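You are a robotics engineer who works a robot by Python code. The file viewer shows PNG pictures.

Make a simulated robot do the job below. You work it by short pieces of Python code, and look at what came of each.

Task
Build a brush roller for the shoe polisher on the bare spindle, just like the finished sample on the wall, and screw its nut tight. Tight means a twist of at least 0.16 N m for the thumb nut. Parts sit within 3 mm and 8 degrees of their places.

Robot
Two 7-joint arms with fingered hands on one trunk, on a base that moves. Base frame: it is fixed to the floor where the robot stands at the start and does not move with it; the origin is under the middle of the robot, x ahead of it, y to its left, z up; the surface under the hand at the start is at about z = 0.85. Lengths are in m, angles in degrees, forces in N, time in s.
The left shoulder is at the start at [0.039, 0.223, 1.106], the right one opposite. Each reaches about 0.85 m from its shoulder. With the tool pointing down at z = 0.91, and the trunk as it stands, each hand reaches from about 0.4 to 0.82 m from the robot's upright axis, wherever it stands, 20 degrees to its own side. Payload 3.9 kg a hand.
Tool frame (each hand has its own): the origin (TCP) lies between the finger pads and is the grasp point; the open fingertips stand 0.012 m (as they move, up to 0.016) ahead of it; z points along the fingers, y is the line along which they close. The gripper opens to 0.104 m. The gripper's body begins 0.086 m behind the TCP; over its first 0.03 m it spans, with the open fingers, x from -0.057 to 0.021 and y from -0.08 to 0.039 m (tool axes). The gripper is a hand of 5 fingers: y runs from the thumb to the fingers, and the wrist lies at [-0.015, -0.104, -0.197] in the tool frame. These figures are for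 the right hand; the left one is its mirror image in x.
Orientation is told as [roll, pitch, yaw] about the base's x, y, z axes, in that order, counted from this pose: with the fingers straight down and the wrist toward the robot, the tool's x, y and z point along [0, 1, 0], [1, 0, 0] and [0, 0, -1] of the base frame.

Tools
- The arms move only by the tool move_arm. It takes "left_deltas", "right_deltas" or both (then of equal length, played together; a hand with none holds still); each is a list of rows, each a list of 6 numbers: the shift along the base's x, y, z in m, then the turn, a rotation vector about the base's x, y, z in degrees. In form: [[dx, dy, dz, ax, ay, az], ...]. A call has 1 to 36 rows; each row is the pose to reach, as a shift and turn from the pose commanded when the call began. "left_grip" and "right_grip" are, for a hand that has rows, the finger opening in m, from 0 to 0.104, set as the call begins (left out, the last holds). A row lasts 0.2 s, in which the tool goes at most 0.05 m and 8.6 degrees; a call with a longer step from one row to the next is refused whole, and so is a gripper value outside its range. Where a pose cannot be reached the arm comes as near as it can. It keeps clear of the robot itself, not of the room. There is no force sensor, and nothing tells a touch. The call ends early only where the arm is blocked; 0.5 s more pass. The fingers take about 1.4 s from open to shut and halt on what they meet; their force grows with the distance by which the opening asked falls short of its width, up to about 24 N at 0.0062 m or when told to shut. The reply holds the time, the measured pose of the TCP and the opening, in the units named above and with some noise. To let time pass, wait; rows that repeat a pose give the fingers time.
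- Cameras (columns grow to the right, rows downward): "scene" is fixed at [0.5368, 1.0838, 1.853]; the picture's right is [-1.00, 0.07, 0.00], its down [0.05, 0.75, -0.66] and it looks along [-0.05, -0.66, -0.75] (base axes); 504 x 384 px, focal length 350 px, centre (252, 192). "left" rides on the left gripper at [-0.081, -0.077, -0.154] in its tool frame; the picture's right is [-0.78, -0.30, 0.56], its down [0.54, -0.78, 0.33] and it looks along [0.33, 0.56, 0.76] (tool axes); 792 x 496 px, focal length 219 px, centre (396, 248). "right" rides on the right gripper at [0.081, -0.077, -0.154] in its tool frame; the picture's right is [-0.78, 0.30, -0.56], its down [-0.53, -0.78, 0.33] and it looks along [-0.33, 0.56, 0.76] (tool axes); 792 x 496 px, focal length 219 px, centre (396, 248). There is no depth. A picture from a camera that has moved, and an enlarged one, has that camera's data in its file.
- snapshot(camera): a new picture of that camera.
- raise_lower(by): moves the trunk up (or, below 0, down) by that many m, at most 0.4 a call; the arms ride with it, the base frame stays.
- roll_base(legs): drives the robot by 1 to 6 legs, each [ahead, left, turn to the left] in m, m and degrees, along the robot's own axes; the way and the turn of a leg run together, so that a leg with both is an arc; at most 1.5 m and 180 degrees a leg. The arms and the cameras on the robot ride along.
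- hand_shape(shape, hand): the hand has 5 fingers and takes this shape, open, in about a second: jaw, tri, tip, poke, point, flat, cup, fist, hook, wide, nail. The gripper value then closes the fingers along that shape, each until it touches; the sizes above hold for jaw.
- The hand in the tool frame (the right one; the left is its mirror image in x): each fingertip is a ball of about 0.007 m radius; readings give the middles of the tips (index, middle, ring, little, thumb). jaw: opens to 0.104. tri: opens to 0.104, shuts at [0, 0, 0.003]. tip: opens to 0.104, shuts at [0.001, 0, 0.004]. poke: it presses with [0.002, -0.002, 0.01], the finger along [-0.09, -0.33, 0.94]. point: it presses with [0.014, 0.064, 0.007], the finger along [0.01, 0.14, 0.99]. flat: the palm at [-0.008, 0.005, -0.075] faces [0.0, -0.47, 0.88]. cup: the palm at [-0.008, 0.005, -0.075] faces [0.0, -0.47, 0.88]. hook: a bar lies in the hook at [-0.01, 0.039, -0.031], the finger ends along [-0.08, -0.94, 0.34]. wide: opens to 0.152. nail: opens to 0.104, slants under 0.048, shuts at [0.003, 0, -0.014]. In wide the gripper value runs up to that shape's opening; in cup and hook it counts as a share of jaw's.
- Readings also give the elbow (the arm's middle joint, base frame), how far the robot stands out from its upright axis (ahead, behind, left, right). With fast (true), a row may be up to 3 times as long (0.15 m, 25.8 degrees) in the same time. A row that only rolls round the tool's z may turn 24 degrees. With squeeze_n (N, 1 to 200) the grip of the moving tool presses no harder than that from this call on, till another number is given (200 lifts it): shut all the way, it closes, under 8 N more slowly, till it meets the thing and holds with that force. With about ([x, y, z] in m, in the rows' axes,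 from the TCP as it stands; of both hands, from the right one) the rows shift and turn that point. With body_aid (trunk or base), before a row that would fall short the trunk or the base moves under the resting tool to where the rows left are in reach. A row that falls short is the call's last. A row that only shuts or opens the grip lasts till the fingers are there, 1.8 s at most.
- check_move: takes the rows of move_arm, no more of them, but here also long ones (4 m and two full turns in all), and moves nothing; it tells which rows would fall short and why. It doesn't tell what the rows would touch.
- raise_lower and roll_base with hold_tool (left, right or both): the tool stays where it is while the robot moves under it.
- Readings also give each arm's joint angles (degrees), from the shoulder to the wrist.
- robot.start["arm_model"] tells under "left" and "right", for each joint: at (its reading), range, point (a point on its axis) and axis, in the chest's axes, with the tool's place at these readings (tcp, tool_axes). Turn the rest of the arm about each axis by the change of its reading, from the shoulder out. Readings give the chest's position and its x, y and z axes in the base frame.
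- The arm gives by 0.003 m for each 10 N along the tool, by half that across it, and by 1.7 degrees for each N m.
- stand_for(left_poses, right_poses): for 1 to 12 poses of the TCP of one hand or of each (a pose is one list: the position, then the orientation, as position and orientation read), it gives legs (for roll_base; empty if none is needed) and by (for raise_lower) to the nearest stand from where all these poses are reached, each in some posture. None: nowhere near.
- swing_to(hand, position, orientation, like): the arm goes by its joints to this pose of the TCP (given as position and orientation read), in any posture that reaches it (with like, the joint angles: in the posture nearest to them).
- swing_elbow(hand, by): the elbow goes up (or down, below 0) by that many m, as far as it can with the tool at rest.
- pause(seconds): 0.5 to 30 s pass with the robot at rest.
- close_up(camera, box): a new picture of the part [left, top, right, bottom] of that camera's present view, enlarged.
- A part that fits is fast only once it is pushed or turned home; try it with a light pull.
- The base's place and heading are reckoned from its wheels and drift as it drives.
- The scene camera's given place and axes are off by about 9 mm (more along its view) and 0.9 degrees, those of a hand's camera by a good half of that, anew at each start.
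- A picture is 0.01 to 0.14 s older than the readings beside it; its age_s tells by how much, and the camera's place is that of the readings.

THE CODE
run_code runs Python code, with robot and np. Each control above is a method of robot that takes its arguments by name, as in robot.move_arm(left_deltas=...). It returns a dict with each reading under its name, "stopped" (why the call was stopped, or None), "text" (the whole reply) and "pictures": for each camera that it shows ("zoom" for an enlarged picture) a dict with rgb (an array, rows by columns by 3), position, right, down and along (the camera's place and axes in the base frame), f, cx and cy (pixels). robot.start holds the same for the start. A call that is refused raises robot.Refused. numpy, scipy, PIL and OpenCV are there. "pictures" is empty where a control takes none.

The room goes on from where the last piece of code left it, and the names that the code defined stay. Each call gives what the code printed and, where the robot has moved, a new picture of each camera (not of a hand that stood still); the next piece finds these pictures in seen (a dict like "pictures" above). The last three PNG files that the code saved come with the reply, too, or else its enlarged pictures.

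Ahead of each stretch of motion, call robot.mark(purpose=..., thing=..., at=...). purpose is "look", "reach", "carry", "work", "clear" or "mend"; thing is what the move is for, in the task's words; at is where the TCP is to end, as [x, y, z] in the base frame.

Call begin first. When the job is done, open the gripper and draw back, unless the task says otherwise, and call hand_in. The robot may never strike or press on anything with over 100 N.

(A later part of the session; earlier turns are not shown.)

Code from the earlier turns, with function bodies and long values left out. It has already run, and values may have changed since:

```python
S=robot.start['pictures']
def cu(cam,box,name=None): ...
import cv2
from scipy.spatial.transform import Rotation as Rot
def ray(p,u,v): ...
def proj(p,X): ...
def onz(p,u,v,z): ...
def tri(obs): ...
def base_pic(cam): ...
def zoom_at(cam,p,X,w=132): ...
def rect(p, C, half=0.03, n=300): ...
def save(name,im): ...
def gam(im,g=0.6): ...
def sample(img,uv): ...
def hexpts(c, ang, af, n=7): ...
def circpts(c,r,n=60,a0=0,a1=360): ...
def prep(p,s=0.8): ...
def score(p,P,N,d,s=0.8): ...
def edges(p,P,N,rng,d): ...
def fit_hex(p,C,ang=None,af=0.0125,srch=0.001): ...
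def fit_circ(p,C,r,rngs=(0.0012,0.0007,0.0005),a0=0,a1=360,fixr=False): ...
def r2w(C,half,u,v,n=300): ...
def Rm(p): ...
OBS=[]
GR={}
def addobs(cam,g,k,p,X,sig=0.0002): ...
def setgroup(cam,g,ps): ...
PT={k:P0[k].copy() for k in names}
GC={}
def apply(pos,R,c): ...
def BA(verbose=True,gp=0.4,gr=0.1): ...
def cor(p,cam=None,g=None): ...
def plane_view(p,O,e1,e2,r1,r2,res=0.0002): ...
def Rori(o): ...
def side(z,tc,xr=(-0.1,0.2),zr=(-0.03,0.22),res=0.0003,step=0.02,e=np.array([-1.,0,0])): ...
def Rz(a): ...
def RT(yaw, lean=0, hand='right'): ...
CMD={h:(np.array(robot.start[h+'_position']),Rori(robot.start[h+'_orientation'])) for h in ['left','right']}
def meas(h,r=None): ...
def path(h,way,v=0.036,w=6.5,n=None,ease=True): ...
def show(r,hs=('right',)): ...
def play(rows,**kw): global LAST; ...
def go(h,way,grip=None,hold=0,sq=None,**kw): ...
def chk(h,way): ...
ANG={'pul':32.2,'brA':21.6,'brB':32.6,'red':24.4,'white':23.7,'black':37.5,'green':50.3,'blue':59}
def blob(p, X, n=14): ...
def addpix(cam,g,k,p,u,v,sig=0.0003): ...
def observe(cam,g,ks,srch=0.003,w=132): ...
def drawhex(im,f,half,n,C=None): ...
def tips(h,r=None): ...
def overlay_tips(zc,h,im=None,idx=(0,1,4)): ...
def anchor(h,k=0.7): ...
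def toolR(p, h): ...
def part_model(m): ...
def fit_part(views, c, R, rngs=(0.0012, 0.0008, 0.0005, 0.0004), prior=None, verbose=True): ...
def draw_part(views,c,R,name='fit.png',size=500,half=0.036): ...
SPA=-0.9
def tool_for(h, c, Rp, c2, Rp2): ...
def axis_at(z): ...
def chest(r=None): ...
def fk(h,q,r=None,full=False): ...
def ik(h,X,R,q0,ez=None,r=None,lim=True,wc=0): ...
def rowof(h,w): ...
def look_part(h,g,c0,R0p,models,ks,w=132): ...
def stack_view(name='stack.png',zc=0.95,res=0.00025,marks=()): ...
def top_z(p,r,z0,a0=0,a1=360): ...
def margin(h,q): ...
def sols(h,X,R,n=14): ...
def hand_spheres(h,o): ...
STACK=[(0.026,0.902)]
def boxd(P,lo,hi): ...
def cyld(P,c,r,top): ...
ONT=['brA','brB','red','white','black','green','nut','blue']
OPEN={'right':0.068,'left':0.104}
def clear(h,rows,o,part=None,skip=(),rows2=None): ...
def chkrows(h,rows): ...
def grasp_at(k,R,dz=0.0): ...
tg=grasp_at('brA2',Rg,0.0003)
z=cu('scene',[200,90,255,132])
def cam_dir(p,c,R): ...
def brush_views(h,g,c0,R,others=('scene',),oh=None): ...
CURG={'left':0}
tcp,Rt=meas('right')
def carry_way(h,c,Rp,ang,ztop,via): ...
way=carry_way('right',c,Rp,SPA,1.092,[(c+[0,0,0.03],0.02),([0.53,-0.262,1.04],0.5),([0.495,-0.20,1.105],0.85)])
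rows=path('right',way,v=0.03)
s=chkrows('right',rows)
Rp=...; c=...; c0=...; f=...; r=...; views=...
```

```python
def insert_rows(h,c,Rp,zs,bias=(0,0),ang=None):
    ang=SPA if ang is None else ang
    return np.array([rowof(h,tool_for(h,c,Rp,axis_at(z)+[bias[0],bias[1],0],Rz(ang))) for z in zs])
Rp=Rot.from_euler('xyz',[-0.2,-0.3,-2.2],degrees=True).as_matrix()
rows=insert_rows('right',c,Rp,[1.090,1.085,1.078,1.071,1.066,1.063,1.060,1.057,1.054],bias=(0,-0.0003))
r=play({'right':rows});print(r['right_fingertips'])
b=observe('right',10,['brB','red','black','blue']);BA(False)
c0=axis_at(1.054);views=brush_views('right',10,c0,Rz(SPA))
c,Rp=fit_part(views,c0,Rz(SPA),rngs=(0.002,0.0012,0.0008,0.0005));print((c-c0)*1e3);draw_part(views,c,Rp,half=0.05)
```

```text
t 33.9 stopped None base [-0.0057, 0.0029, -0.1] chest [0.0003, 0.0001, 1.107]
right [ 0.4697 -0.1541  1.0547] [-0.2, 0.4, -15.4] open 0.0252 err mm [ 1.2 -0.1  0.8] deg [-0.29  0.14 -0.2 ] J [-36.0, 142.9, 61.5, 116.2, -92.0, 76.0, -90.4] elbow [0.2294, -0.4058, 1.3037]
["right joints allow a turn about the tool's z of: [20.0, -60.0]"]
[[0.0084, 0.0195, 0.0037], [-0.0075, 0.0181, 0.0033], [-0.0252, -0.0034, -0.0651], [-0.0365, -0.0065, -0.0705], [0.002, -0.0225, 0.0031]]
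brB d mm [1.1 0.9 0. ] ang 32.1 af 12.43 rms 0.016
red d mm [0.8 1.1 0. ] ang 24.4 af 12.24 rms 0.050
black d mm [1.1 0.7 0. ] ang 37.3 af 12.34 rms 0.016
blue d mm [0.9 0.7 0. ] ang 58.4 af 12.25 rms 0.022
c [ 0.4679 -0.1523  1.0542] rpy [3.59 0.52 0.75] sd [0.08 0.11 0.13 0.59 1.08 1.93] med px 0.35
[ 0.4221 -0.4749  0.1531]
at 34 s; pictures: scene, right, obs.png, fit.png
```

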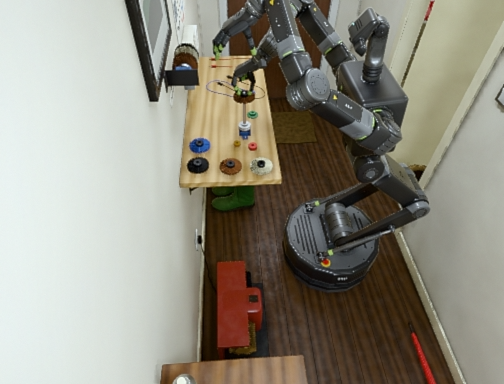

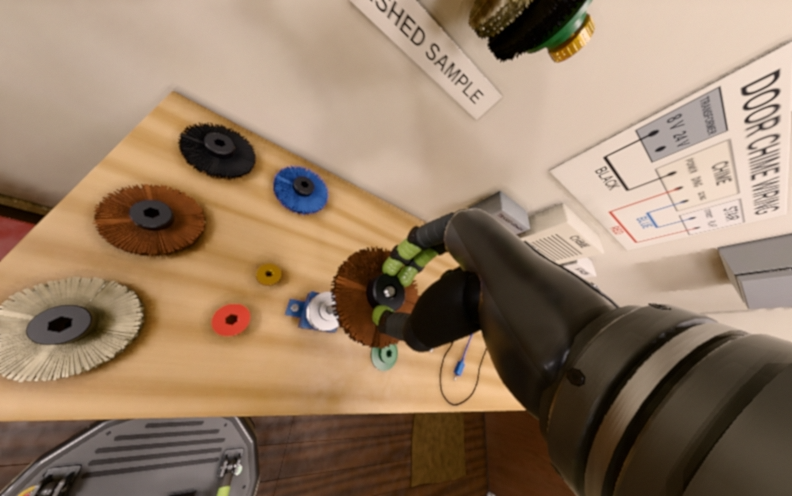

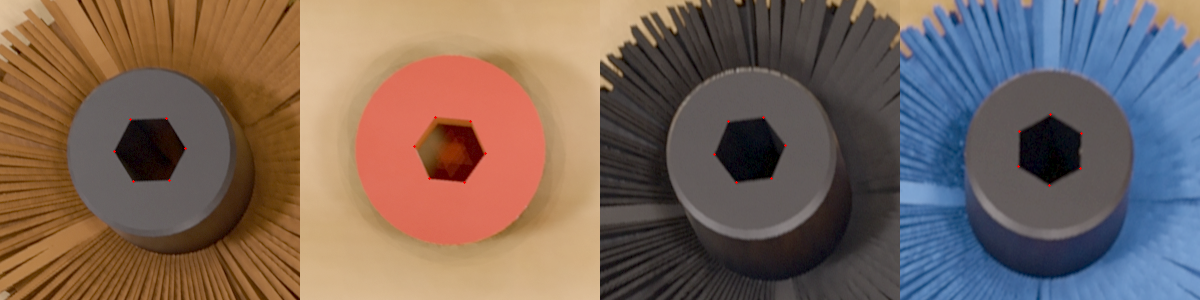

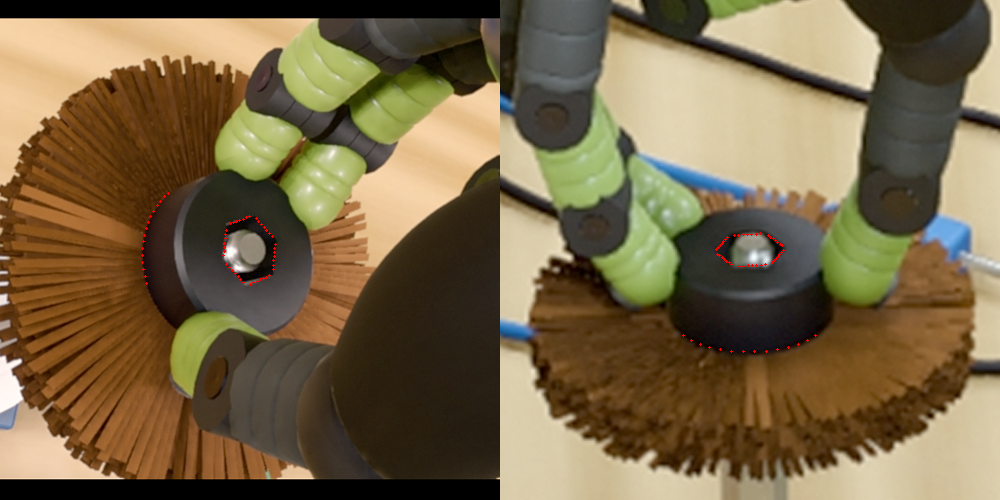

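```python
p,R=CMD['right']
r=go('right',[(p+[-0.0003,0.0006,-0.008],R),(p+[-0.0003,0.0006,-0.063],R)],v=0.009);print(r['right_fingertips'])
z=cu('right',[320,215,480,365]);save('a.png',gam(z['rgb']))
z=cu('scene',[215,76,275,141]);save('b.png',gam(z['rgb']))
```

```text
t 35.9 stopped None base [-0.0057, 0.0029, -0.1] chest [0.0005, -0.0001, 1.1071]
right [ 0.4688 -0.1528  0.9909] [-0.2, 0.4, -15.4] open 0.0252 err mm [0.6 0.6 0. ] deg [-0.29  0.14 -0.2 ] J [-41.8, 143.6, 57.5, 120.8, -101.1, 72.1, -82.0] elbow [0.2485, -0.4026, 1.2815]
["right joints allow a turn about the tool's z of: [20.0, -60.0]"]
[[0.0076, 0.0192, 0.0039], [-0.0075, 0.0181, 0.0033], [-0.0252, -0.0034, -0.0651], [-0.0365, -0.0065, -0.0705], [0.0008, -0.0231, 0.0035]]
at 36 s; pictures: scene, right, a.png, b.png
```

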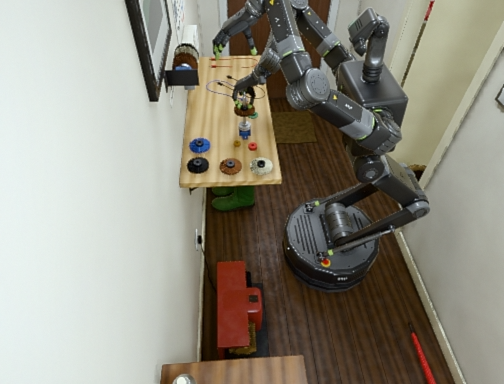

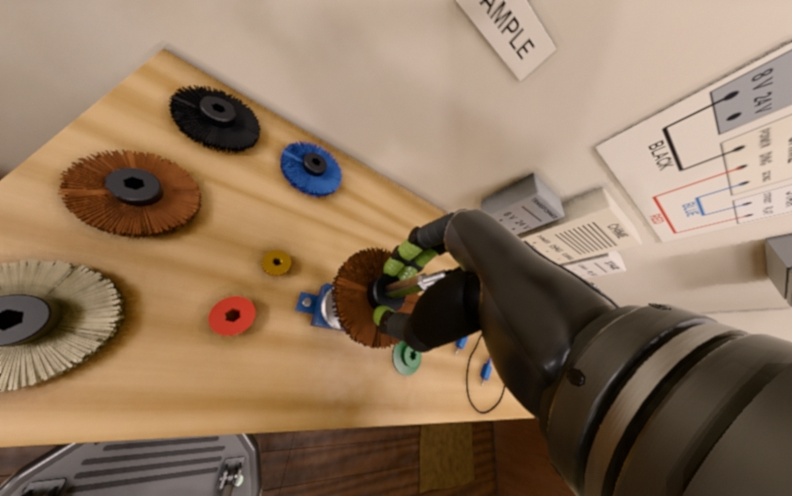

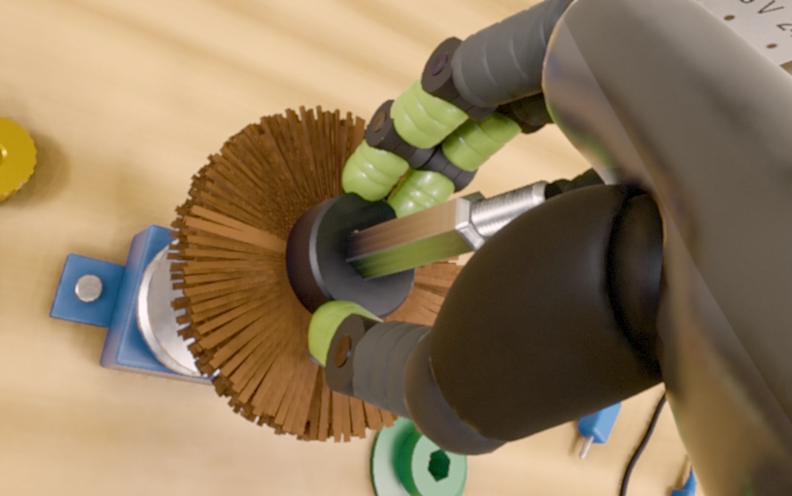

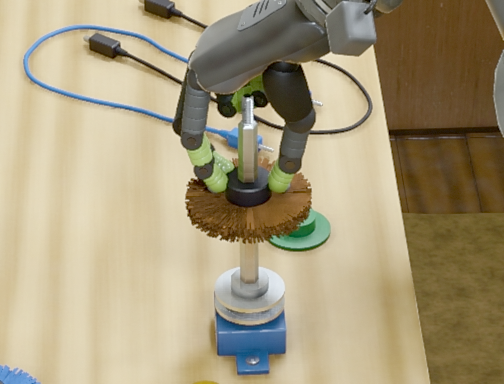

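```python
robot.mark(purpose='clear',thing='first brown brush',at=CMD['right'][0].tolist())
r=play({'right':np.zeros((1,6))},right_grip=0.056);OPEN['right']=0.056
ONT.remove('brA2');STACK.append((0.046,0.929))
ps=stack_view()
print(top_z(ps,0.0165,0.929,100,440))
def both(wr,wl,**kw):
    a=path('right',wr,**kw);b=path('left',wl,**kw);n=max(len(a),len(b))
    return path('right',wr,n=n,**kw),path('left',wl,n=n,**kw)
p,R=CMD['right']
wr=[(p+[-0.003,-0.016,0.035],RT(-13)),([0.455,-0.235,1.045],RT(6)),([0.44,-0.315,1.04],RT(30))]
RgL=RT(-12,0,'left')
wl=[([0.525,0.06,1.12],RT(-7,0,'left')),(PT['brB']+[-0.004,0,0.075],RgL)]
rr,rl=both(wr,wl,v=0.034)
clear('right',rr,0.056,rows2=rl);clear('left',rl,0.08,rows2=rr)
print(robot.check_move(right_deltas=rr.tolist(),left_deltas=rl.tolist())['text'].split('\n')[0])
for y in [-30,-45,-60]:
    print(chk('left',[(PT['brB']+[0,0,0.075],RT(y+33.5,0,'left')),(PT['brB'],RT(y+33.5,0,'left')),(PT['brB']+[0,0,0.15],RT(y+20,0,'left')),(axis_at(1.1),RT(y,0,'left')),(axis_at(0.99),RT(y,0,'left'))]))
```

```text
t 37.7 stopped None base [-0.0057, 0.0029, -0.1] chest [0.0006, -0.0001, 1.1071]
right [ 0.4689 -0.1529  0.9912] [-0.2, 0.4, -15.5] open 0.0569 err mm [0.7 0.5 0.3] deg [-0.29  0.14 -0.3 ] J [-41.7, 143.6, 57.5, 120.8, -101.1, 72.2, -82.0] elbow [0.2474, -0.4051, 1.2817]
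["right joints allow a turn about the tool's z of: [20.0, -60.0]"]
(np.float64(0.92800393136183), array([ 0.002 , -0.0001]), np.float64(0.2080717757251307))
right 14 rows; clearance mm: {'spindle': (9, 0.0), 'stack': (50, 0.0), 'sample': (120, 5.0), 'wall': (195, 0.0), 'transf': (198, 14.0), 'other': (96, 2.5), 'parts': (132, 0.0)}
left 14 rows; clearance mm: {'spindle': (140, 14.0), 'stack': (178, 14.0), 'sample': (39, 4.25), 'wall': (125, 14.0), 'transf': (435, 14.0), 'other': (100, 2.5), 'parts': (63, 14.0)}
every row is in reach
left hand would fall short: row 4, 5 (row 4: the arm would meet the other arm; short by 0.004 m and 0.0 degrees; the last pose is in reach with the trunk moved by -0.15 m; with body_aid the robot looks for a place from which the rows are in reach)
left hand would fall short: row 5 (row 5: the arm would meet the other arm; short by 0.02 m and 0.0 degrees; the last pose is in reach with the trunk moved by 0.05 m; with body_aid the robot looks for a place from which the rows are in reach)
every row is in reach
at 38 s; pictures: scene, right, stack.png
```

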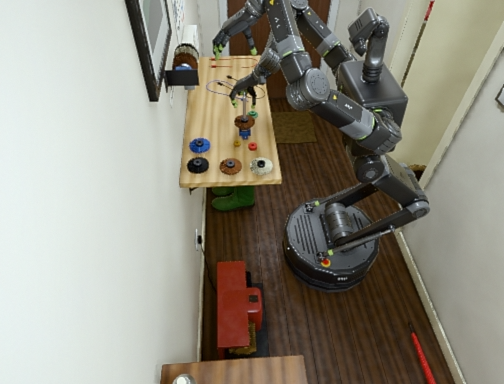

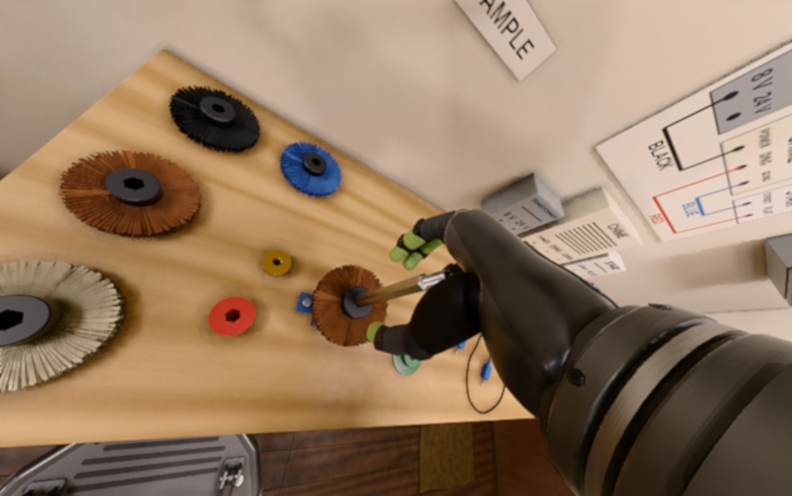

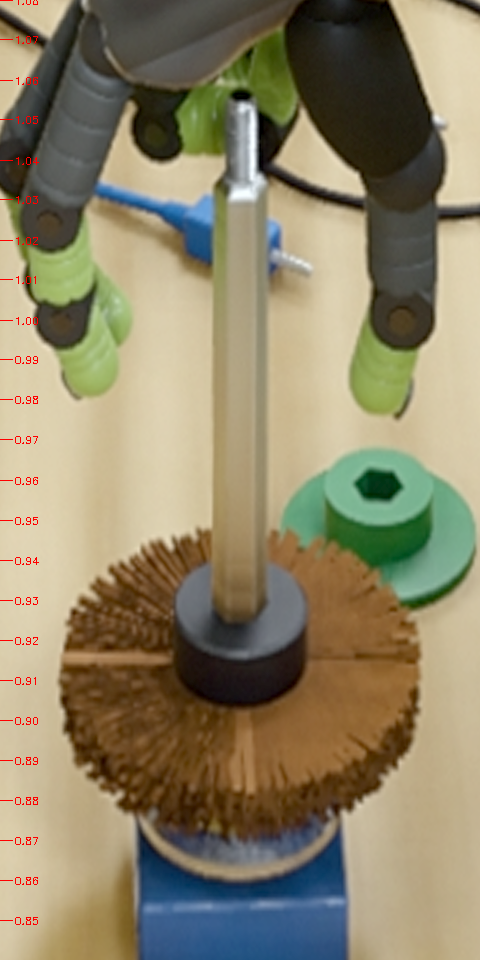

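```python
robot.mark(purpose='reach',thing='second brown brush',at=PT['brB'].tolist())
r=robot.hand_shape(shape='tri',hand='left')
r=play({'right':rr,'left':rl},left_grip=0.056);OPEN['left']=0.056;print(r['left_fingertips'])
```

```text
t 42.7 stopped None base [-0.0057, 0.0029, -0.1] chest [0.0015, -0.0013, 1.1088]
right [ 0.4413 -0.3149  1.0401] [-0.1, 0.0, 29.9] open 0.0569 err mm [1.3 0.1 0.1] deg [-0.09 -0.05 -0.1 ] J [-48.9, 102.2, 75.7, 113.9, -79.7, 68.7, -172.5] elbow [0.1134, -0.5402, 1.1547]
left [0.5359 0.0686 0.9543] [0.2, 0.0, -11.7] open 0.0553 err mm [0.2 0.5 1.7] deg [ 0.2  -0.04  0.3 ] J [94.2, 32.8, -79.6, 105.1, 59.1, -80.8, 60.3] elbow [0.3232, 0.3849, 1.1008]
["left joints allow a turn about the tool's z of: [150.0, -150.0]", "right joints allow a turn about the tool's z of: [170.0, 0.0]"]
[[-0.0075, 0.0348, 0.0043], [0.0087, 0.0353, 0.0039], [0.0247, -0.0072, -0.0545], [0.0358, -0.0081, -0.0622], [-0.0003, -0.0353, 0.0029]]
at 43 s; pictures: scene, right, left
```

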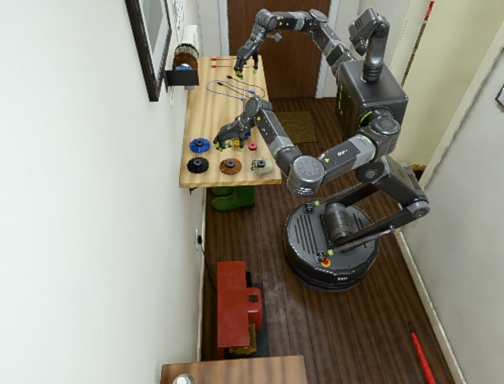

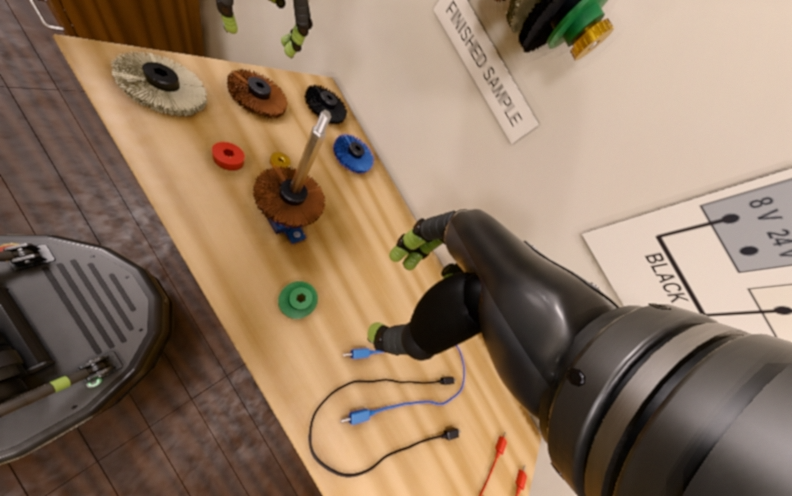

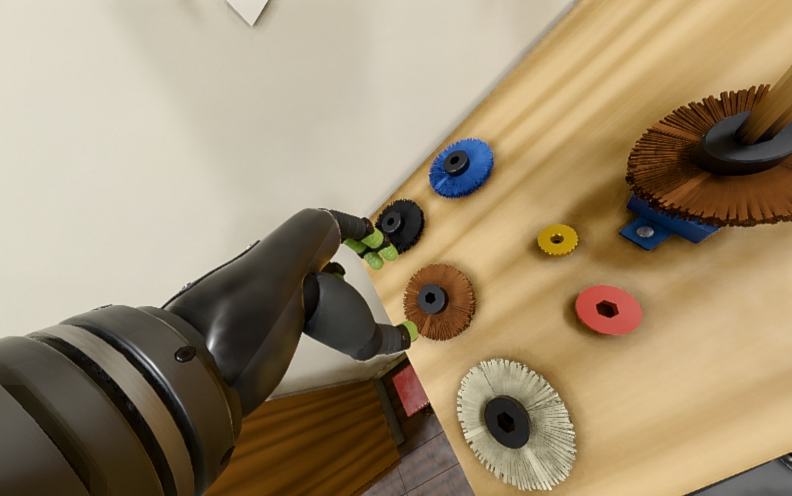

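```python
b=observe('right',11,['brB','red','white','green','blue']);CURG['right']=11
bc=cor(b,'right',11);zt=zoom_at('right',bc,PT['tip'],100);ztc=cor(zt,'right',11)
im=rect(ztc,PT['tip'],0.015,500).copy();cv2.circle(im,(250,250),50,(255,0,0),1);save('a.png',im)
b=observe('left',1,['brB','red','white','black','blue'])
BA()
```

```text
brB d mm [-0.5  0.8  0. ] ang 32.3 af 12.24 rms 0.048
red d mm [-0.7  0.4  0. ] ang 24.7 af 12.44 rms 0.023
white d mm [-0.9  0.7  0. ] ang 24.3 af 12.48 rms 0.019
green d mm [-0.6 -0.2  0. ] ang 50.4 af 12.38 rms 0.016
blue d mm [-0.2  0.5  0. ] ang 58.7 af 12.17 rms 0.035
brB d mm [-1.3 -0.6  0. ] ang 32.1 af 12.52 rms 0.012
red d mm [-1.8 -0.8  0. ] ang 24.4 af 12.55 rms 0.018
white d mm [-1.6 -0.4  0. ] ang 23.8 af 12.61 rms 0.008
black d mm [-0.9 -0.9  0. ] ang 36.9 af 12.50 rms 0.017
blue d mm [-0.9 -1.3  0. ] ang 58.8 af 12.53 rms 0.014
left [ 2.65 -2.97 -4.67 -0.54  0.    0.13] [0.81 0.74 0.81 0.1  0.1  0.1 ]
right [-0.59 -2.09 -4.2   0.17  0.71 -0.54] [0.51 0.5  0.78 0.07 0.07 0.09]
scene [-7.48  7.61 12.36  0.16  0.64  0.31] [2.37 1.95 2.18 0.07 0.08 0.08]
('left', 0) [ 0.08  0.05 -0.48 -0.04  0.06  0.04]
('right', 0) [ 0.08  0.12  0.11 -0.04 -0.01 -0.01]
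('right', 1) [ 0.2  -0.38 -0.2   0.08  0.04 -0.  ]
('right', 2) [ 0.16 -0.   -0.    0.    0.03 -0.01]
('right', 3) [-0.8   0.19  1.15 -0.09  0.1  -0.07]
('right', 4) [ 0.29 -0.09 -0.55 -0.   -0.06  0.03]
('right', 5) [-0.07 -0.15 -0.07  0.09 -0.02  0.01]
('right', 6) [-0.23  0.3  -0.33 -0.07 -0.    0.08]
('right', 7) [-0.05 -0.   -0.04  0.   -0.01 -0.01]
('right', 8) [-0.11 -0.24 -0.29  0.11 -0.06  0.01]
('right', 9) [ 0.17 -0.03 -0.02  0.01  0.03 -0.01]
('right', 10) [ 0.36  0.36 -0.15 -0.03  0.04 -0.12]
('right', 11) [-0.02 -0.09  0.32 -0.04  0.    0.03]
('left', 1) [-0.04 -0.1   0.4  -0.02 -0.06 -0.03]
black [0.67   0.0505 0.8776] [0.7 0.6 0.8]
blue [ 0.6644 -0.0711  0.8775] [0.5 0.6 0.8]
brA [ 0.6375 -0.2591  0.8773] [0.4 0.5 0.7]
brB [0.5395 0.0671 0.8776] [0.7 0.6 0.8]
d24 [ 0.6815 -0.4667  0.951 ] [0.6 0.6 0.9]
d8 [ 0.6826 -0.4207  0.9509] [0.6 0.6 1. ]
green [ 0.4215 -0.2788  0.8668] [0.4 0.4 0.8]
hexc [ 0.4677 -0.1524  1.0338] [0.5 0.5 1.1]
nut [ 0.5058 -0.0672  0.8668] [0.6 0.6 0.9]
pul [ 0.6445 -0.4029  0.8731] [0.4 0.4 0.7]
red [ 0.4407 -0.0456  0.8673] [0.6 0.5 0.8]
tip [ 0.4677 -0.1524  1.0556] [0.5 0.5 0.9]
white [0.4172 0.0739 0.8774] [0.7 0.6 0.8]
rms 0.30841386771506035
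at 43 s; pictures: a.png, obs.png
```

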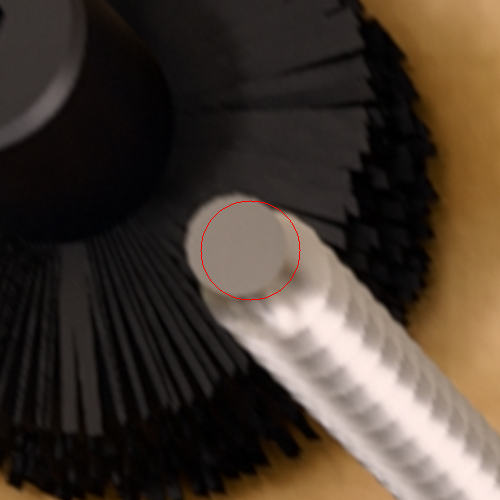

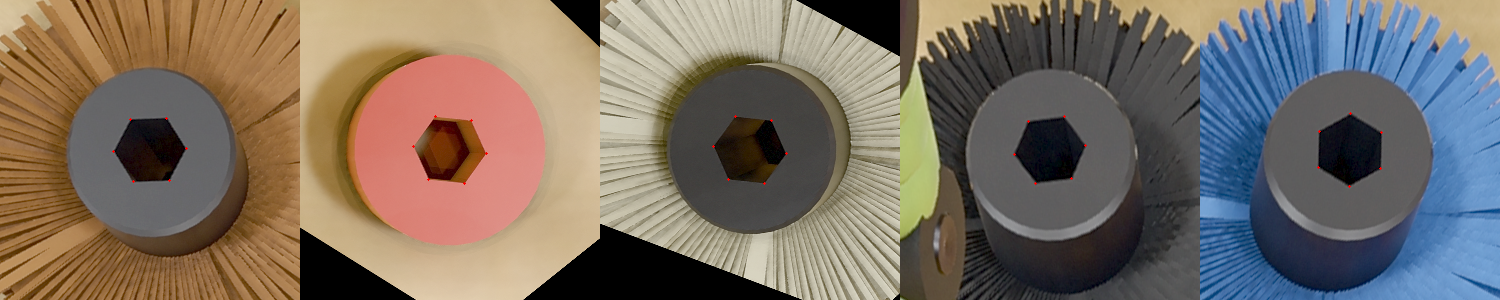

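```python
addobs('right',11,'tip',ztc,r2w(np.array([0.4675,-0.1518,1.0558]),0.015,242,247,500),0.0003);BA(False)
anchor('left',0.8)
GOFF=np.array([0.0,-0.0005,0])
tg=grasp_at('brB',RgL,0.0003)
robot.mark(purpose='reach',thing='second brown brush',at=tg.tolist())
r=go('left',[(tg+[0,0,0.03],RgL),(tg,RgL)],v=0.02);print(tips('left'))
b=observe('left',2,['brB','red','white','blue']);BA(False);print(GC['left',2],PT['brB'])
z=cu('left',[322,215,462,355]);save('a.png',overlay_tips(cor(z,'left',2),'left'))
```

```text
t 44.2 stopped None base [-0.0057, 0.0029, -0.1] chest [0.0006, -0.0015, 1.1075]
left [0.5392 0.0684 0.8777] [-0.2, -0.1, -12.3] open 0.0553 err mm [-0.8  1.4 -0.2] deg [-0.22 -0.06 -0.3 ] J [87.2, 33.2, -84.3, 104.6, 51.0, -73.8, 62.6] elbow [0.3211, 0.3849, 1.0651]
["left joints allow a turn about the tool's z of: [160.0, -140.0]"]
[[0.5716 0.0536 0.8735]
 [0.5755 0.0694 0.8738]
 [0.5374 0.0943 0.9321]
 [0.5389 0.1053 0.9398]
 [0.5046 0.0756 0.8747]]
brB d mm [-0.9  0.5  0. ] ang 32.3 af 12.45 rms 0.010
red d mm [-0.4  0.8  0. ] ang 24.6 af 12.51 rms 0.006
white d mm [-0.3  0.3  0. ] ang 23.9 af 12.51 rms 0.006
blue d mm [-0.8  1.   0. ] ang 58.9 af 12.46 rms 0.014
[ 0.0037 -0.3483 -0.0969  0.0217  0.014   0.0204] [0.5395 0.0673 0.8775]
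at 44 s; pictures: scene, left, obs.png, a.png
```

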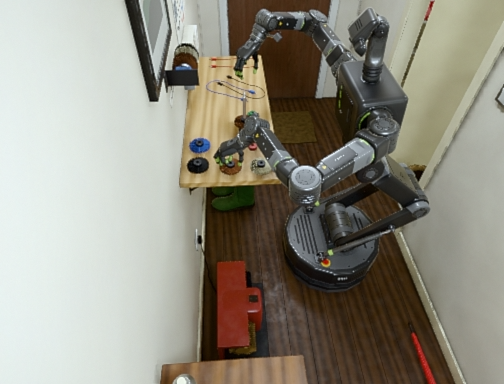

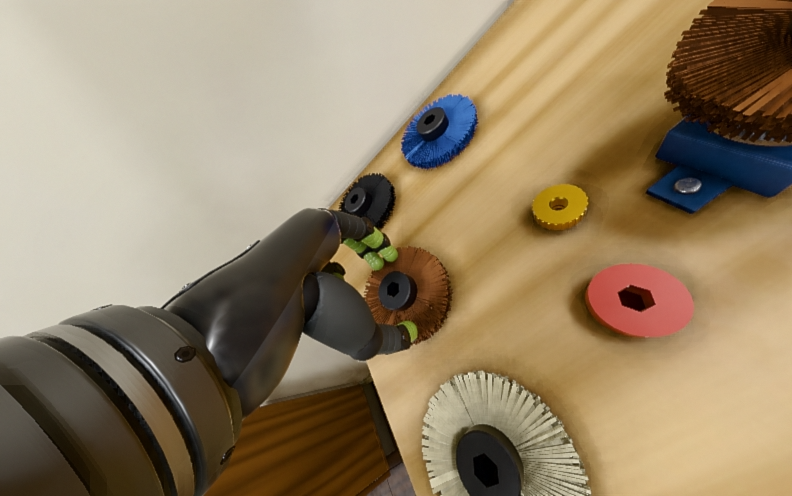

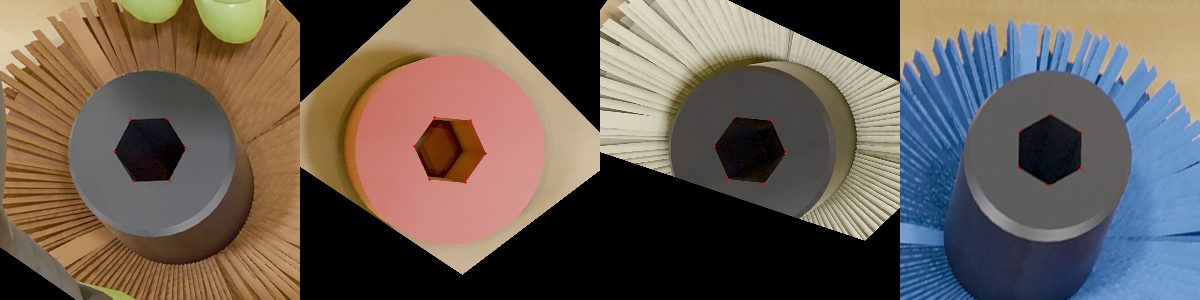

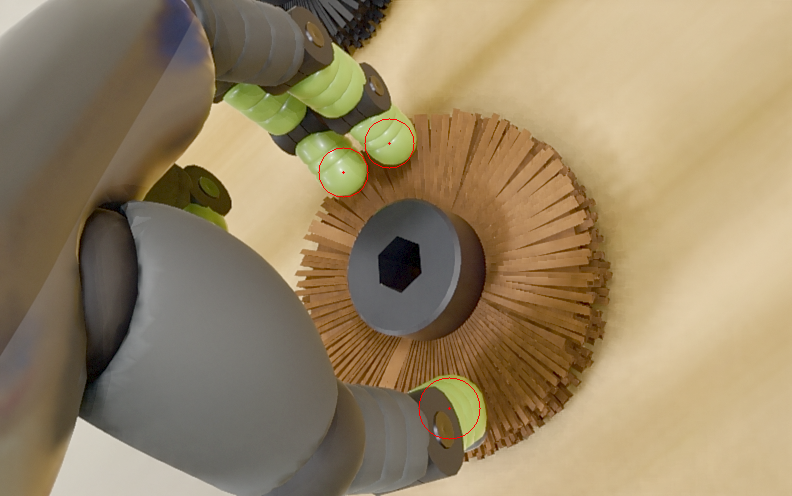

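```python
r=play({'left':np.zeros((1,6))},left_grip=0.0,squeeze_n=14);print(r['left_fingertips'],r['left_opening'])
def in_hand(h,g,k,others=('scene',)):
    tcp,Rt=meas(h);c0=tcp+Rt@np.array([0.0,-0.0015,0]);c0[2]=PT[k][2]
    views=brush_views(h,g,c0,Rz(ANG[k]),others)
    f=fit_hex(views[0][0],c0,None,0.0124,0.003);print(f)
    a=(f['ang']-ANG[k]+30)%60-30+ANG[k]
    c,Rp=fit_part(views,f['c'],Rz(a));draw_part(views,c,Rp,half=0.05)
    return f['c'],a,c,Rp
cf,a,c,Rp=in_hand('left',2,'brB',('scene','right'))
```

```text
t 46.0 stopped None base [-0.0057, 0.0029, -0.1] chest [0.0005, -0.0014, 1.1074]
left [0.5392 0.0687 0.8777] [-0.3, -0.1, -12.3] open 0.0262 err mm [-0.8  1.7 -0.2] deg [-0.31 -0.03 -0.3 ] J [87.2, 33.3, -84.3, 104.6, 51.1, -73.7, 62.6] elbow [0.3211, 0.3849, 1.0651]
["left joints allow a turn about the tool's z of: [160.0, -140.0]"]
[[-0.0098, 0.0192, 0.004], [0.008, 0.0194, 0.004], [0.0249, -0.0069, -0.0572], [0.0362, -0.0084, -0.0626], [0.0002, -0.0231, 0.0032]] 0.0262
{'c': array([0.5376, 0.0677, 0.8775]), 'ang': np.float64(31.36717238966885), 'af': np.float64(0.012466301338303296), 'rms': np.float64(0.011892395408537516)}
c [0.5375 0.0677 0.8776] rpy [-0.69 -0.12 31.21] sd [0.04 0.04 0.06 0.37 0.46 0.67] med px 0.26
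at 46 s; pictures: scene, left, fit.png
```

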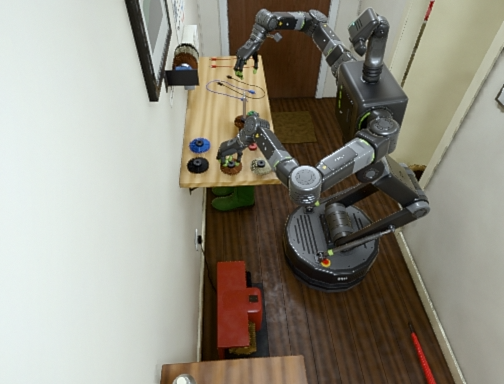

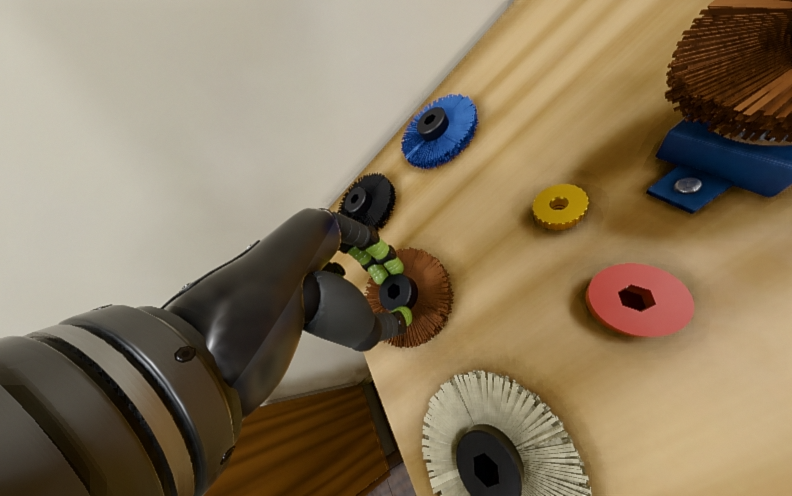

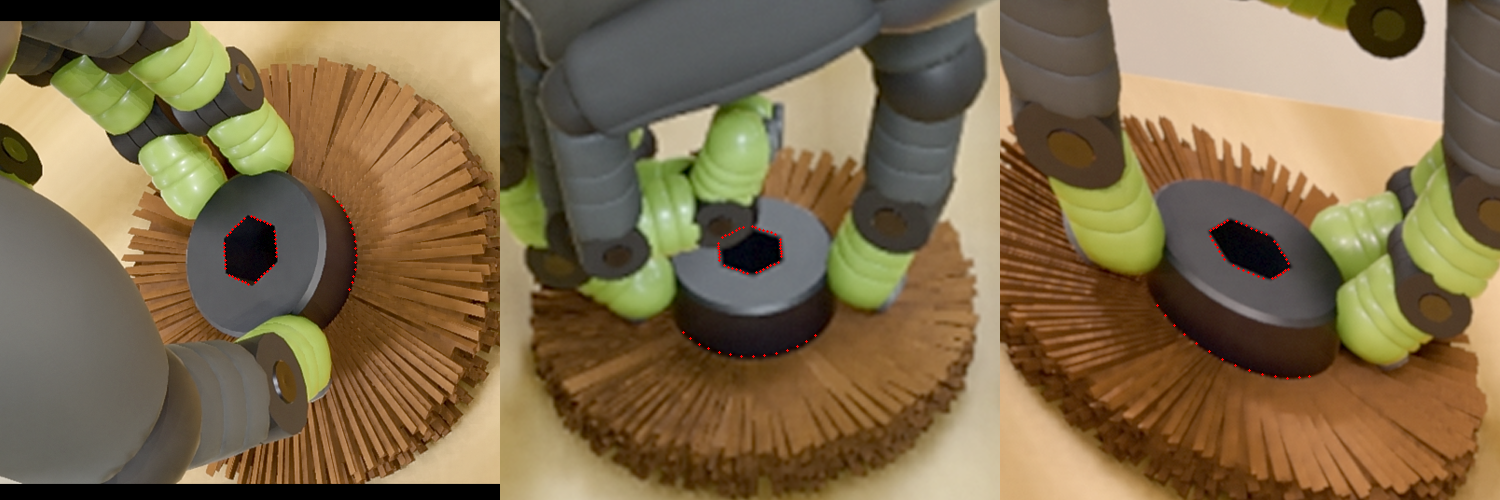

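```python
c=np.array([0.5376,0.0677,0.8775]);Rp=Rz(31.3)
way=carry_way('left',c,Rp,SPA,1.092,[(c+[0,0,0.03],0.02),([0.515,0.01,1.03],0.45),([0.485,-0.085,1.105],0.82)])
rows=path('left',way,v=0.034);clear('left',rows,0.03,part=(0.046,0.028),skip=['brB']);s=chkrows('left',rows);print(s)
def above(h,g,ks,ztop,others,mk=None):
    b=observe(h,g,ks);BA(False);print(GC[h,g],PT['tip'])
    c0=axis_at(ztop);views=brush_views(h,g,c0,Rz(SPA),others)
    f=fit_hex(views[0][0],c0,None,0.0124,0.003);print(f)
    c,Rp=fit_part(views,f['c'],Rz((f['ang']+30)%60-30));print('off',(c-axis_at(ztop))*1e3);draw_part(views,c,Rp,half=0.05)
    return c,Rp,views
if s.startswith('every'):
    robot.mark(purpose='carry',thing='second brown brush',at=[0.469,-0.152,0.992])
    r=play({'left':rows});print(r['left_fingertips']);ONT.remove('brB')
```

```text
left 14 rows; clearance mm: {'spindle': (21, 10.75), 'stack': (106, 6.0), 'sample': (59, 7.25), 'wall': (127, 0.0), 'transf': (267, 14.0), 'other': (69, 13.0), 'parts': (32, 1.75)}
every row is in reach
t 49.2 stopped None base [-0.0057, 0.0029, -0.1] chest [-0.0004, -0.0027, 1.1122]
left [ 0.4682 -0.1524  1.0921] [-0.2, 0.2, -44.6] open 0.0256 err mm [-1.1  1.7 -0.3] deg [-0.    0.28 -0.4 ] J [108.3, 1.8, -71.8, 82.3, 77.9, -80.4, 37.8] elbow [0.3552, 0.2129, 1.186]
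["left joints allow a turn about the tool's z of: [90.0, -80.0]"]
[[-0.0095, 0.0182, 0.0044], [0.0088, 0.0191, 0.0027], [0.0253, -0.0046, -0.0666], [0.0369, -0.0058, -0.0712], [0.0002, -0.0231, 0.0032]]
at 49 s; pictures: scene, left
```

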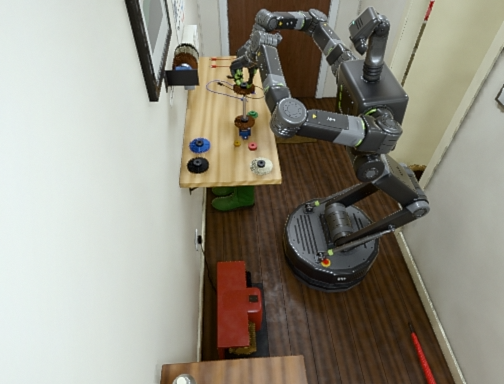

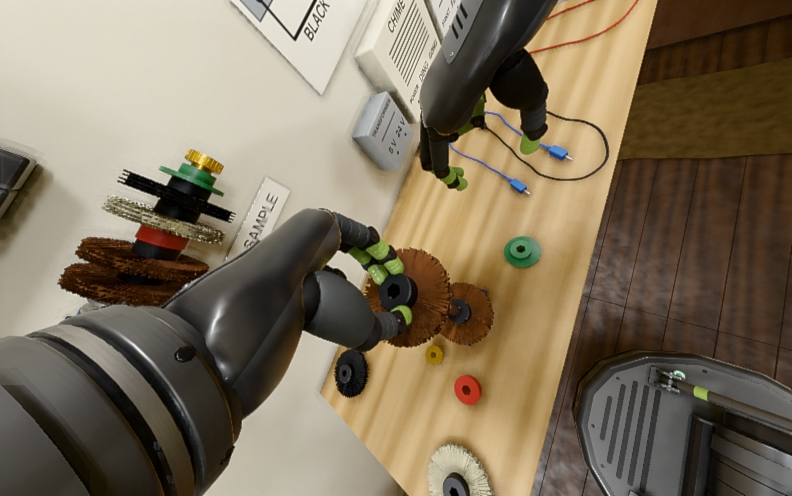

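```python
observe('right',12,['red','white','green','blue']);CURG['right']=12
c,Rp,views=above('left',3,['red','white','black','green'],1.092,('right',))
```

```text
red d mm [-0.2  0.3  0. ] ang 24.6 af 12.41 rms 0.019
white d mm [-0.4  0.4  0. ] ang 24.0 af 12.24 rms 0.027
green d mm [-0. -0.  0.] ang 50.4 af 12.39 rms 0.013
blue d mm [0.4 0.6 0. ] ang 59.9 af 12.28 rms 0.067
red d mm [0.2 2.1 0. ] ang 24.5 af 12.48 rms 0.014
white d mm [0.1 2.2 0. ] ang 23.2 af 12.52 rms 0.022
black d mm [0.8 2.5 0. ] ang 37.2 af 12.41 rms 0.013
green d mm [0.1 2.  0. ] ang 49.9 af 12.44 rms 0.017
[ 0.088  -0.2813  0.1166  0.088   0.0455 -0.0619] [ 0.468  -0.1524  1.0558]
{'c': array([ 0.4676, -0.1526,  1.092 ]), 'ang': np.float64(58.85467784722795), 'af': np.float64(0.012554824558195591), 'rms': np.float64(0.029535528991682068)}
c [ 0.4677 -0.1527  1.0918] rpy [ 1.26 -1.23 -1.17] sd [0.04 0.04 0.04 0.21 0.44 0.7 ] med px 0.49
off [-0.2737 -0.3465 -0.1901]
at 49 s; pictures: obs.png, fit.png
```

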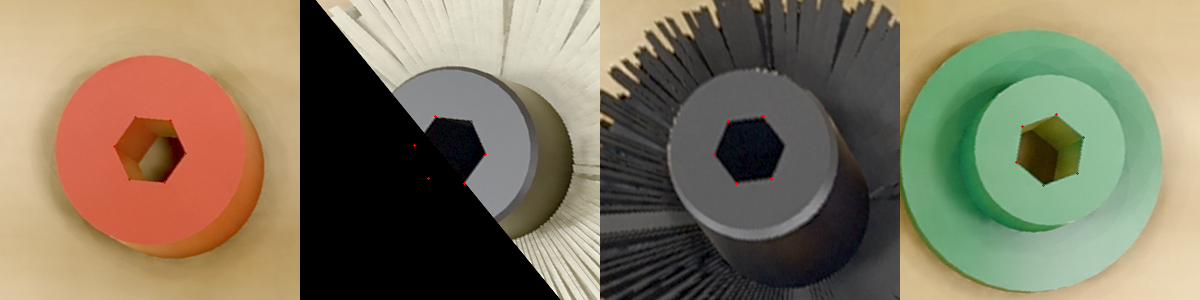

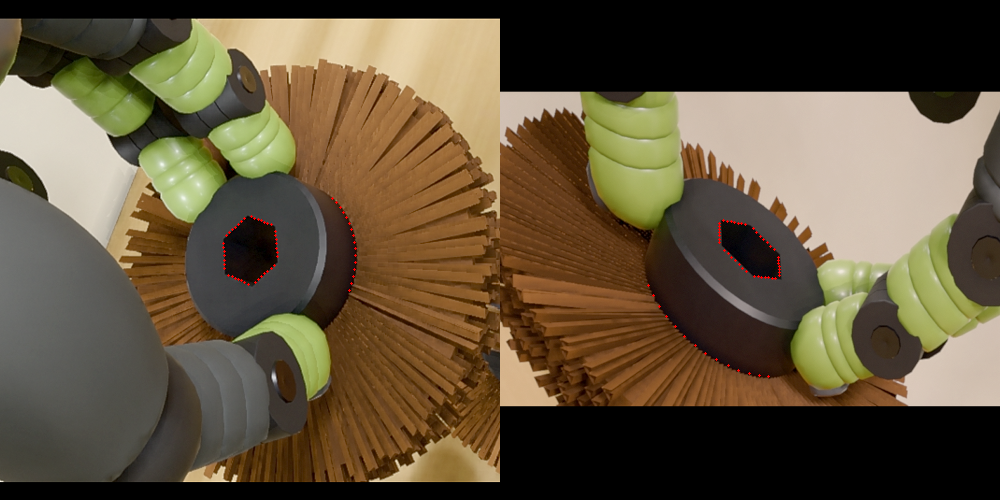

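```python
OBS[:]=[o for o in OBS if not(o[0]=='left' and o[1] in(2,3) and o[2]=='white')];BA(False);print(PT['tip'])
Rp=Rot.from_euler('xyz',[0.3,-0.3,-1.15],degrees=True).as_matrix()
rows=insert_rows('left',c,Rp,[1.089,1.084,1.077,1.071,1.066,1.063,1.060,1.057,1.054])
r=play({'left':rows});print(r['left_fingertips'])
def engaged(h,ztop,others=('right',)):
    c0=axis_at(ztop);views=brush_views(h,None,c0,Rz(SPA),others)
    c,Rp=fit_part(views,c0,Rz(SPA),rngs=(0.002,0.0012,0.0008,0.0005));print((c-c0)*1e3);draw_part(views,c,Rp,half=0.05);return c,Rp
c,Rp=engaged('left',1.054)
```

```text
[ 0.4679 -0.1524  1.0559]
t 51.2 stopped None base [-0.0057, 0.0029, -0.1] chest [-0.0005, -0.0026, 1.1122]
left [ 0.4688 -0.1518  1.0528] [-0.5, 0.0, -44.1] open 0.0255 err mm [-0.8  2.  -1.8] deg [-0.06  0.04 -0.15] J [104.3, 3.1, -74.1, 86.2, 74.1, -77.9, 40.6] elbow [0.3634, 0.2218, 1.1591]
["left joints allow a turn about the tool's z of: [90.0, -80.0]"]
[[-0.0095, 0.0182, 0.0044], [0.0088, 0.0191, 0.0027], [0.0253, -0.0046, -0.0666], [0.0369, -0.0058, -0.0712], [-0.0008, -0.0232, 0.0035]]
c [ 0.4674 -0.1528  1.0536] rpy [1.64 4.74 0.65] sd [0.07 0.04 0.08 0.49 0.51 0.85] med px 0.52
[-0.5351 -0.3914 -0.4254]
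at 51 s; pictures: scene, left, fit.png
```

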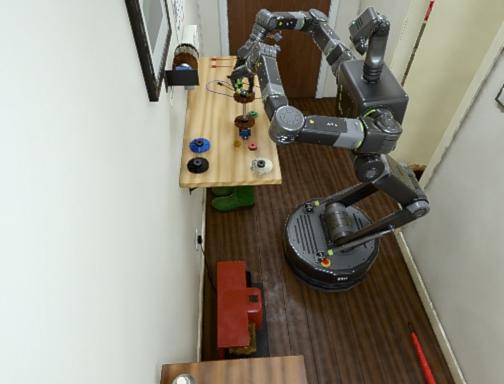

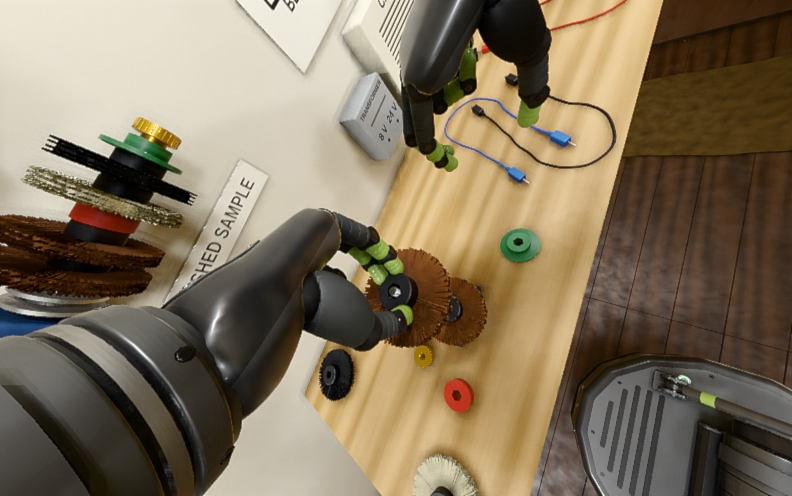

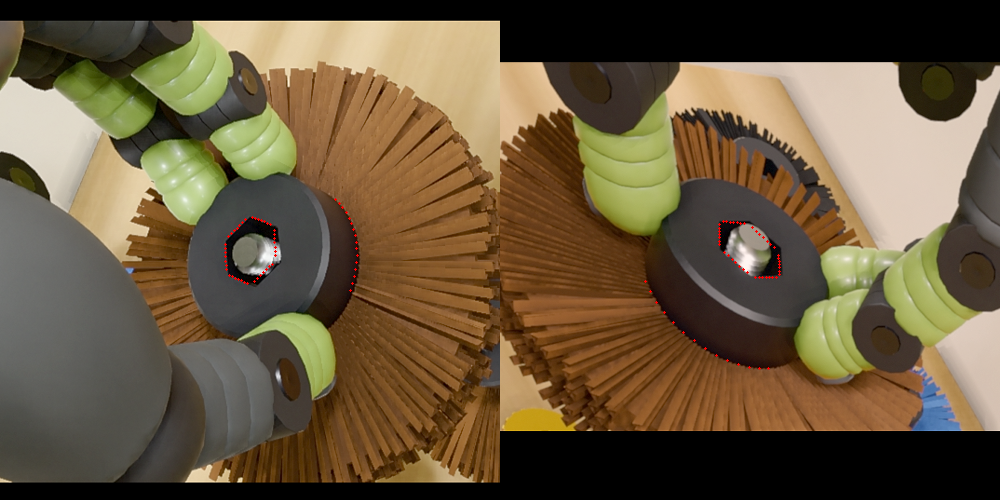

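```python
p,R=CMD['left']
r=go('left',[(p+[0,0,-0.068],R)],v=0.011);print(r['left_fingertips'])
z=zoom_at('right',cor(robot.snapshot(camera='right')['pictures']['right'],'right'),axis_at(1.02),220);save('a.png',gam(z['rgb']))
if abs(meas('left')[0][2]-CMD['left'][0][2])<0.003:
    robot.mark(purpose='clear',thing='second brown brush',at=CMD['left'][0].tolist())
    r=play({'left':np.zeros((1,6))},left_grip=0.056);OPEN['left']=0.056
    STACK.append((0.046,0.955));ps=stack_view();print(top_z(ps,0.0165,0.955,100,440))
```

```text
t 53.1 stopped None base [-0.0057, 0.0029, -0.1] chest [0.0007, -0.0018, 1.1084]
left [ 0.4692 -0.1517  0.9858] [-0.6, -0.1, -44.1] open 0.0238 err mm [-0.4  2.1 -0.8] deg [-0.21  0.04 -0.15] J [98.6, 4.7, -79.1, 90.7, 68.2, -73.1, 44.0] elbow [0.3678, 0.2293, 1.1261]
["left joints allow a turn about the tool's z of: [100.0, -90.0]"]
[[-0.0095, 0.0182, 0.0044], [0.0086, 0.0192, 0.0044], [0.0253, -0.0046, -0.0666], [0.0369, -0.0058, -0.0712], [-0.0008, -0.0232, 0.0035]]
t 54.8 stopped None base [-0.0057, 0.0029, -0.1] chest [0.0007, -0.002, 1.1084]
left [ 0.4694 -0.1517  0.9861] [-0.5, -0.1, -44.1] open 0.0553 err mm [-0.2  2.1 -0.5] deg [-0.13 -0.03 -0.15] J [98.7, 4.7, -79.1, 90.7, 68.2, -73.1, 44.0] elbow [0.3678, 0.2293, 1.1261]
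["left joints allow a turn about the tool's z of: [100.0, -90.0]"]
(np.float64(0.9549095603060044), array([-0.2784,  0.0176]), np.float64(0.2487240228947485))
at 55 s; pictures: scene, left, a.png, stack.png
```

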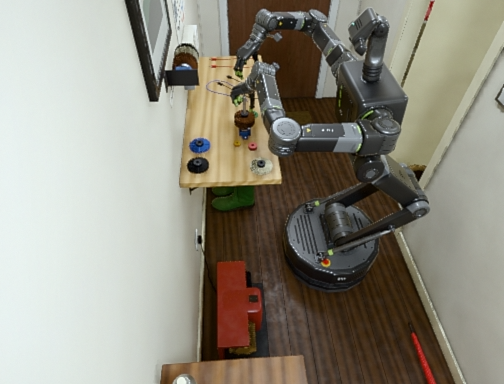

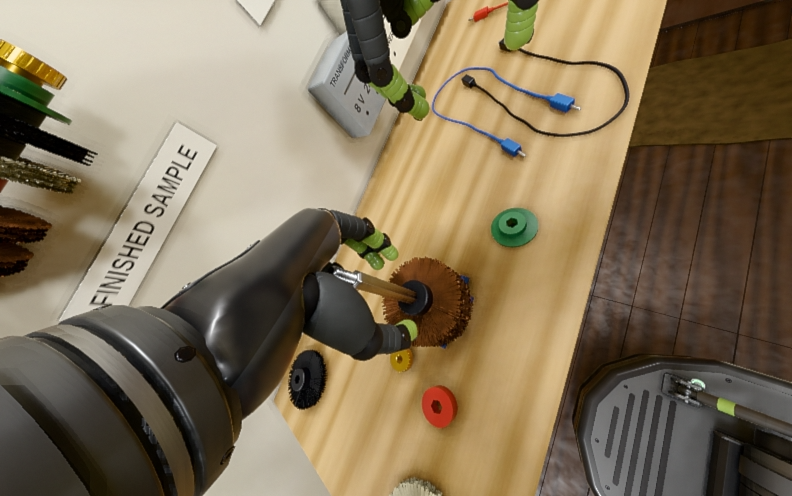

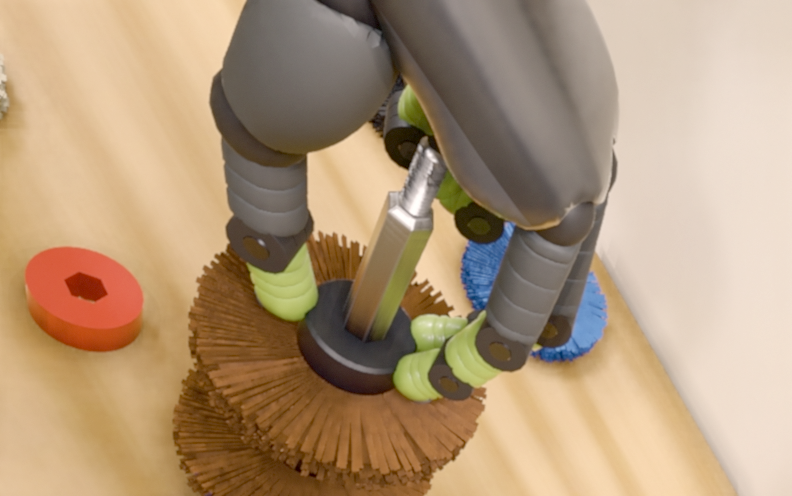

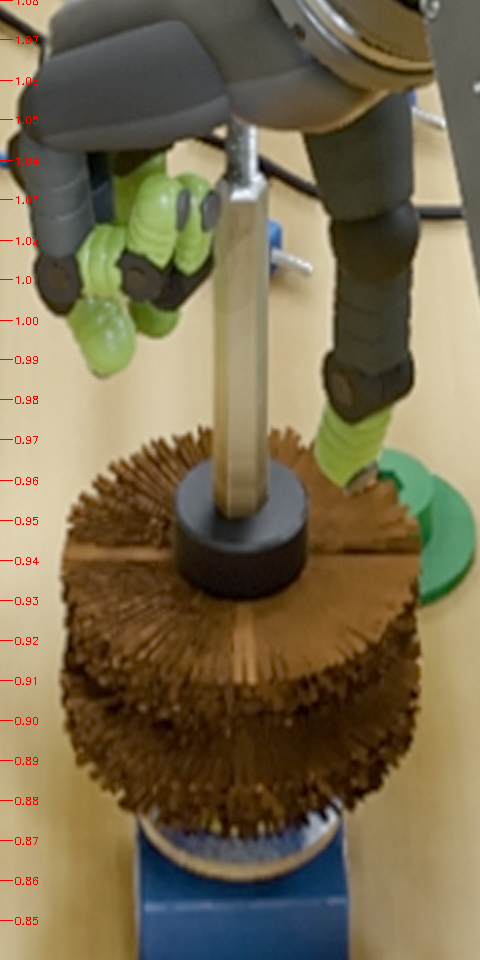

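```python
anchor('left',0.85)
GOFF=np.array([0.0,-0.0012,0])
Rg=RT(-20,0,'left');tg=grasp_at('red',Rg,-0.0015);p,R=CMD['left']
way=[(p+[0.012,0.016,0.026],RT(-42,0,'left')),([0.478,-0.08,1.01],RT(-32,0,'left')),([0.448,-0.048,0.945],RT(-22,0,'left')),(tg+[0,0,0.028],Rg),(tg,Rg)]
rows=path('left',way,v=0.026);clear('left',rows,0.058,skip=['red']);s=chkrows('left',rows);print(s,tg)
```

```text
left 12 rows; clearance mm: {'spindle': (9, 0.0), 'stack': (19, 0.0), 'sample': (98, 2.0), 'wall': (189, 4.0), 'transf': (248, 1.0), 'other': (76, 1.0), 'parts': (5, 12.0)}
every row is in reach [ 0.4422 -0.046   0.8658]
at 55 s; pictures: scene
```

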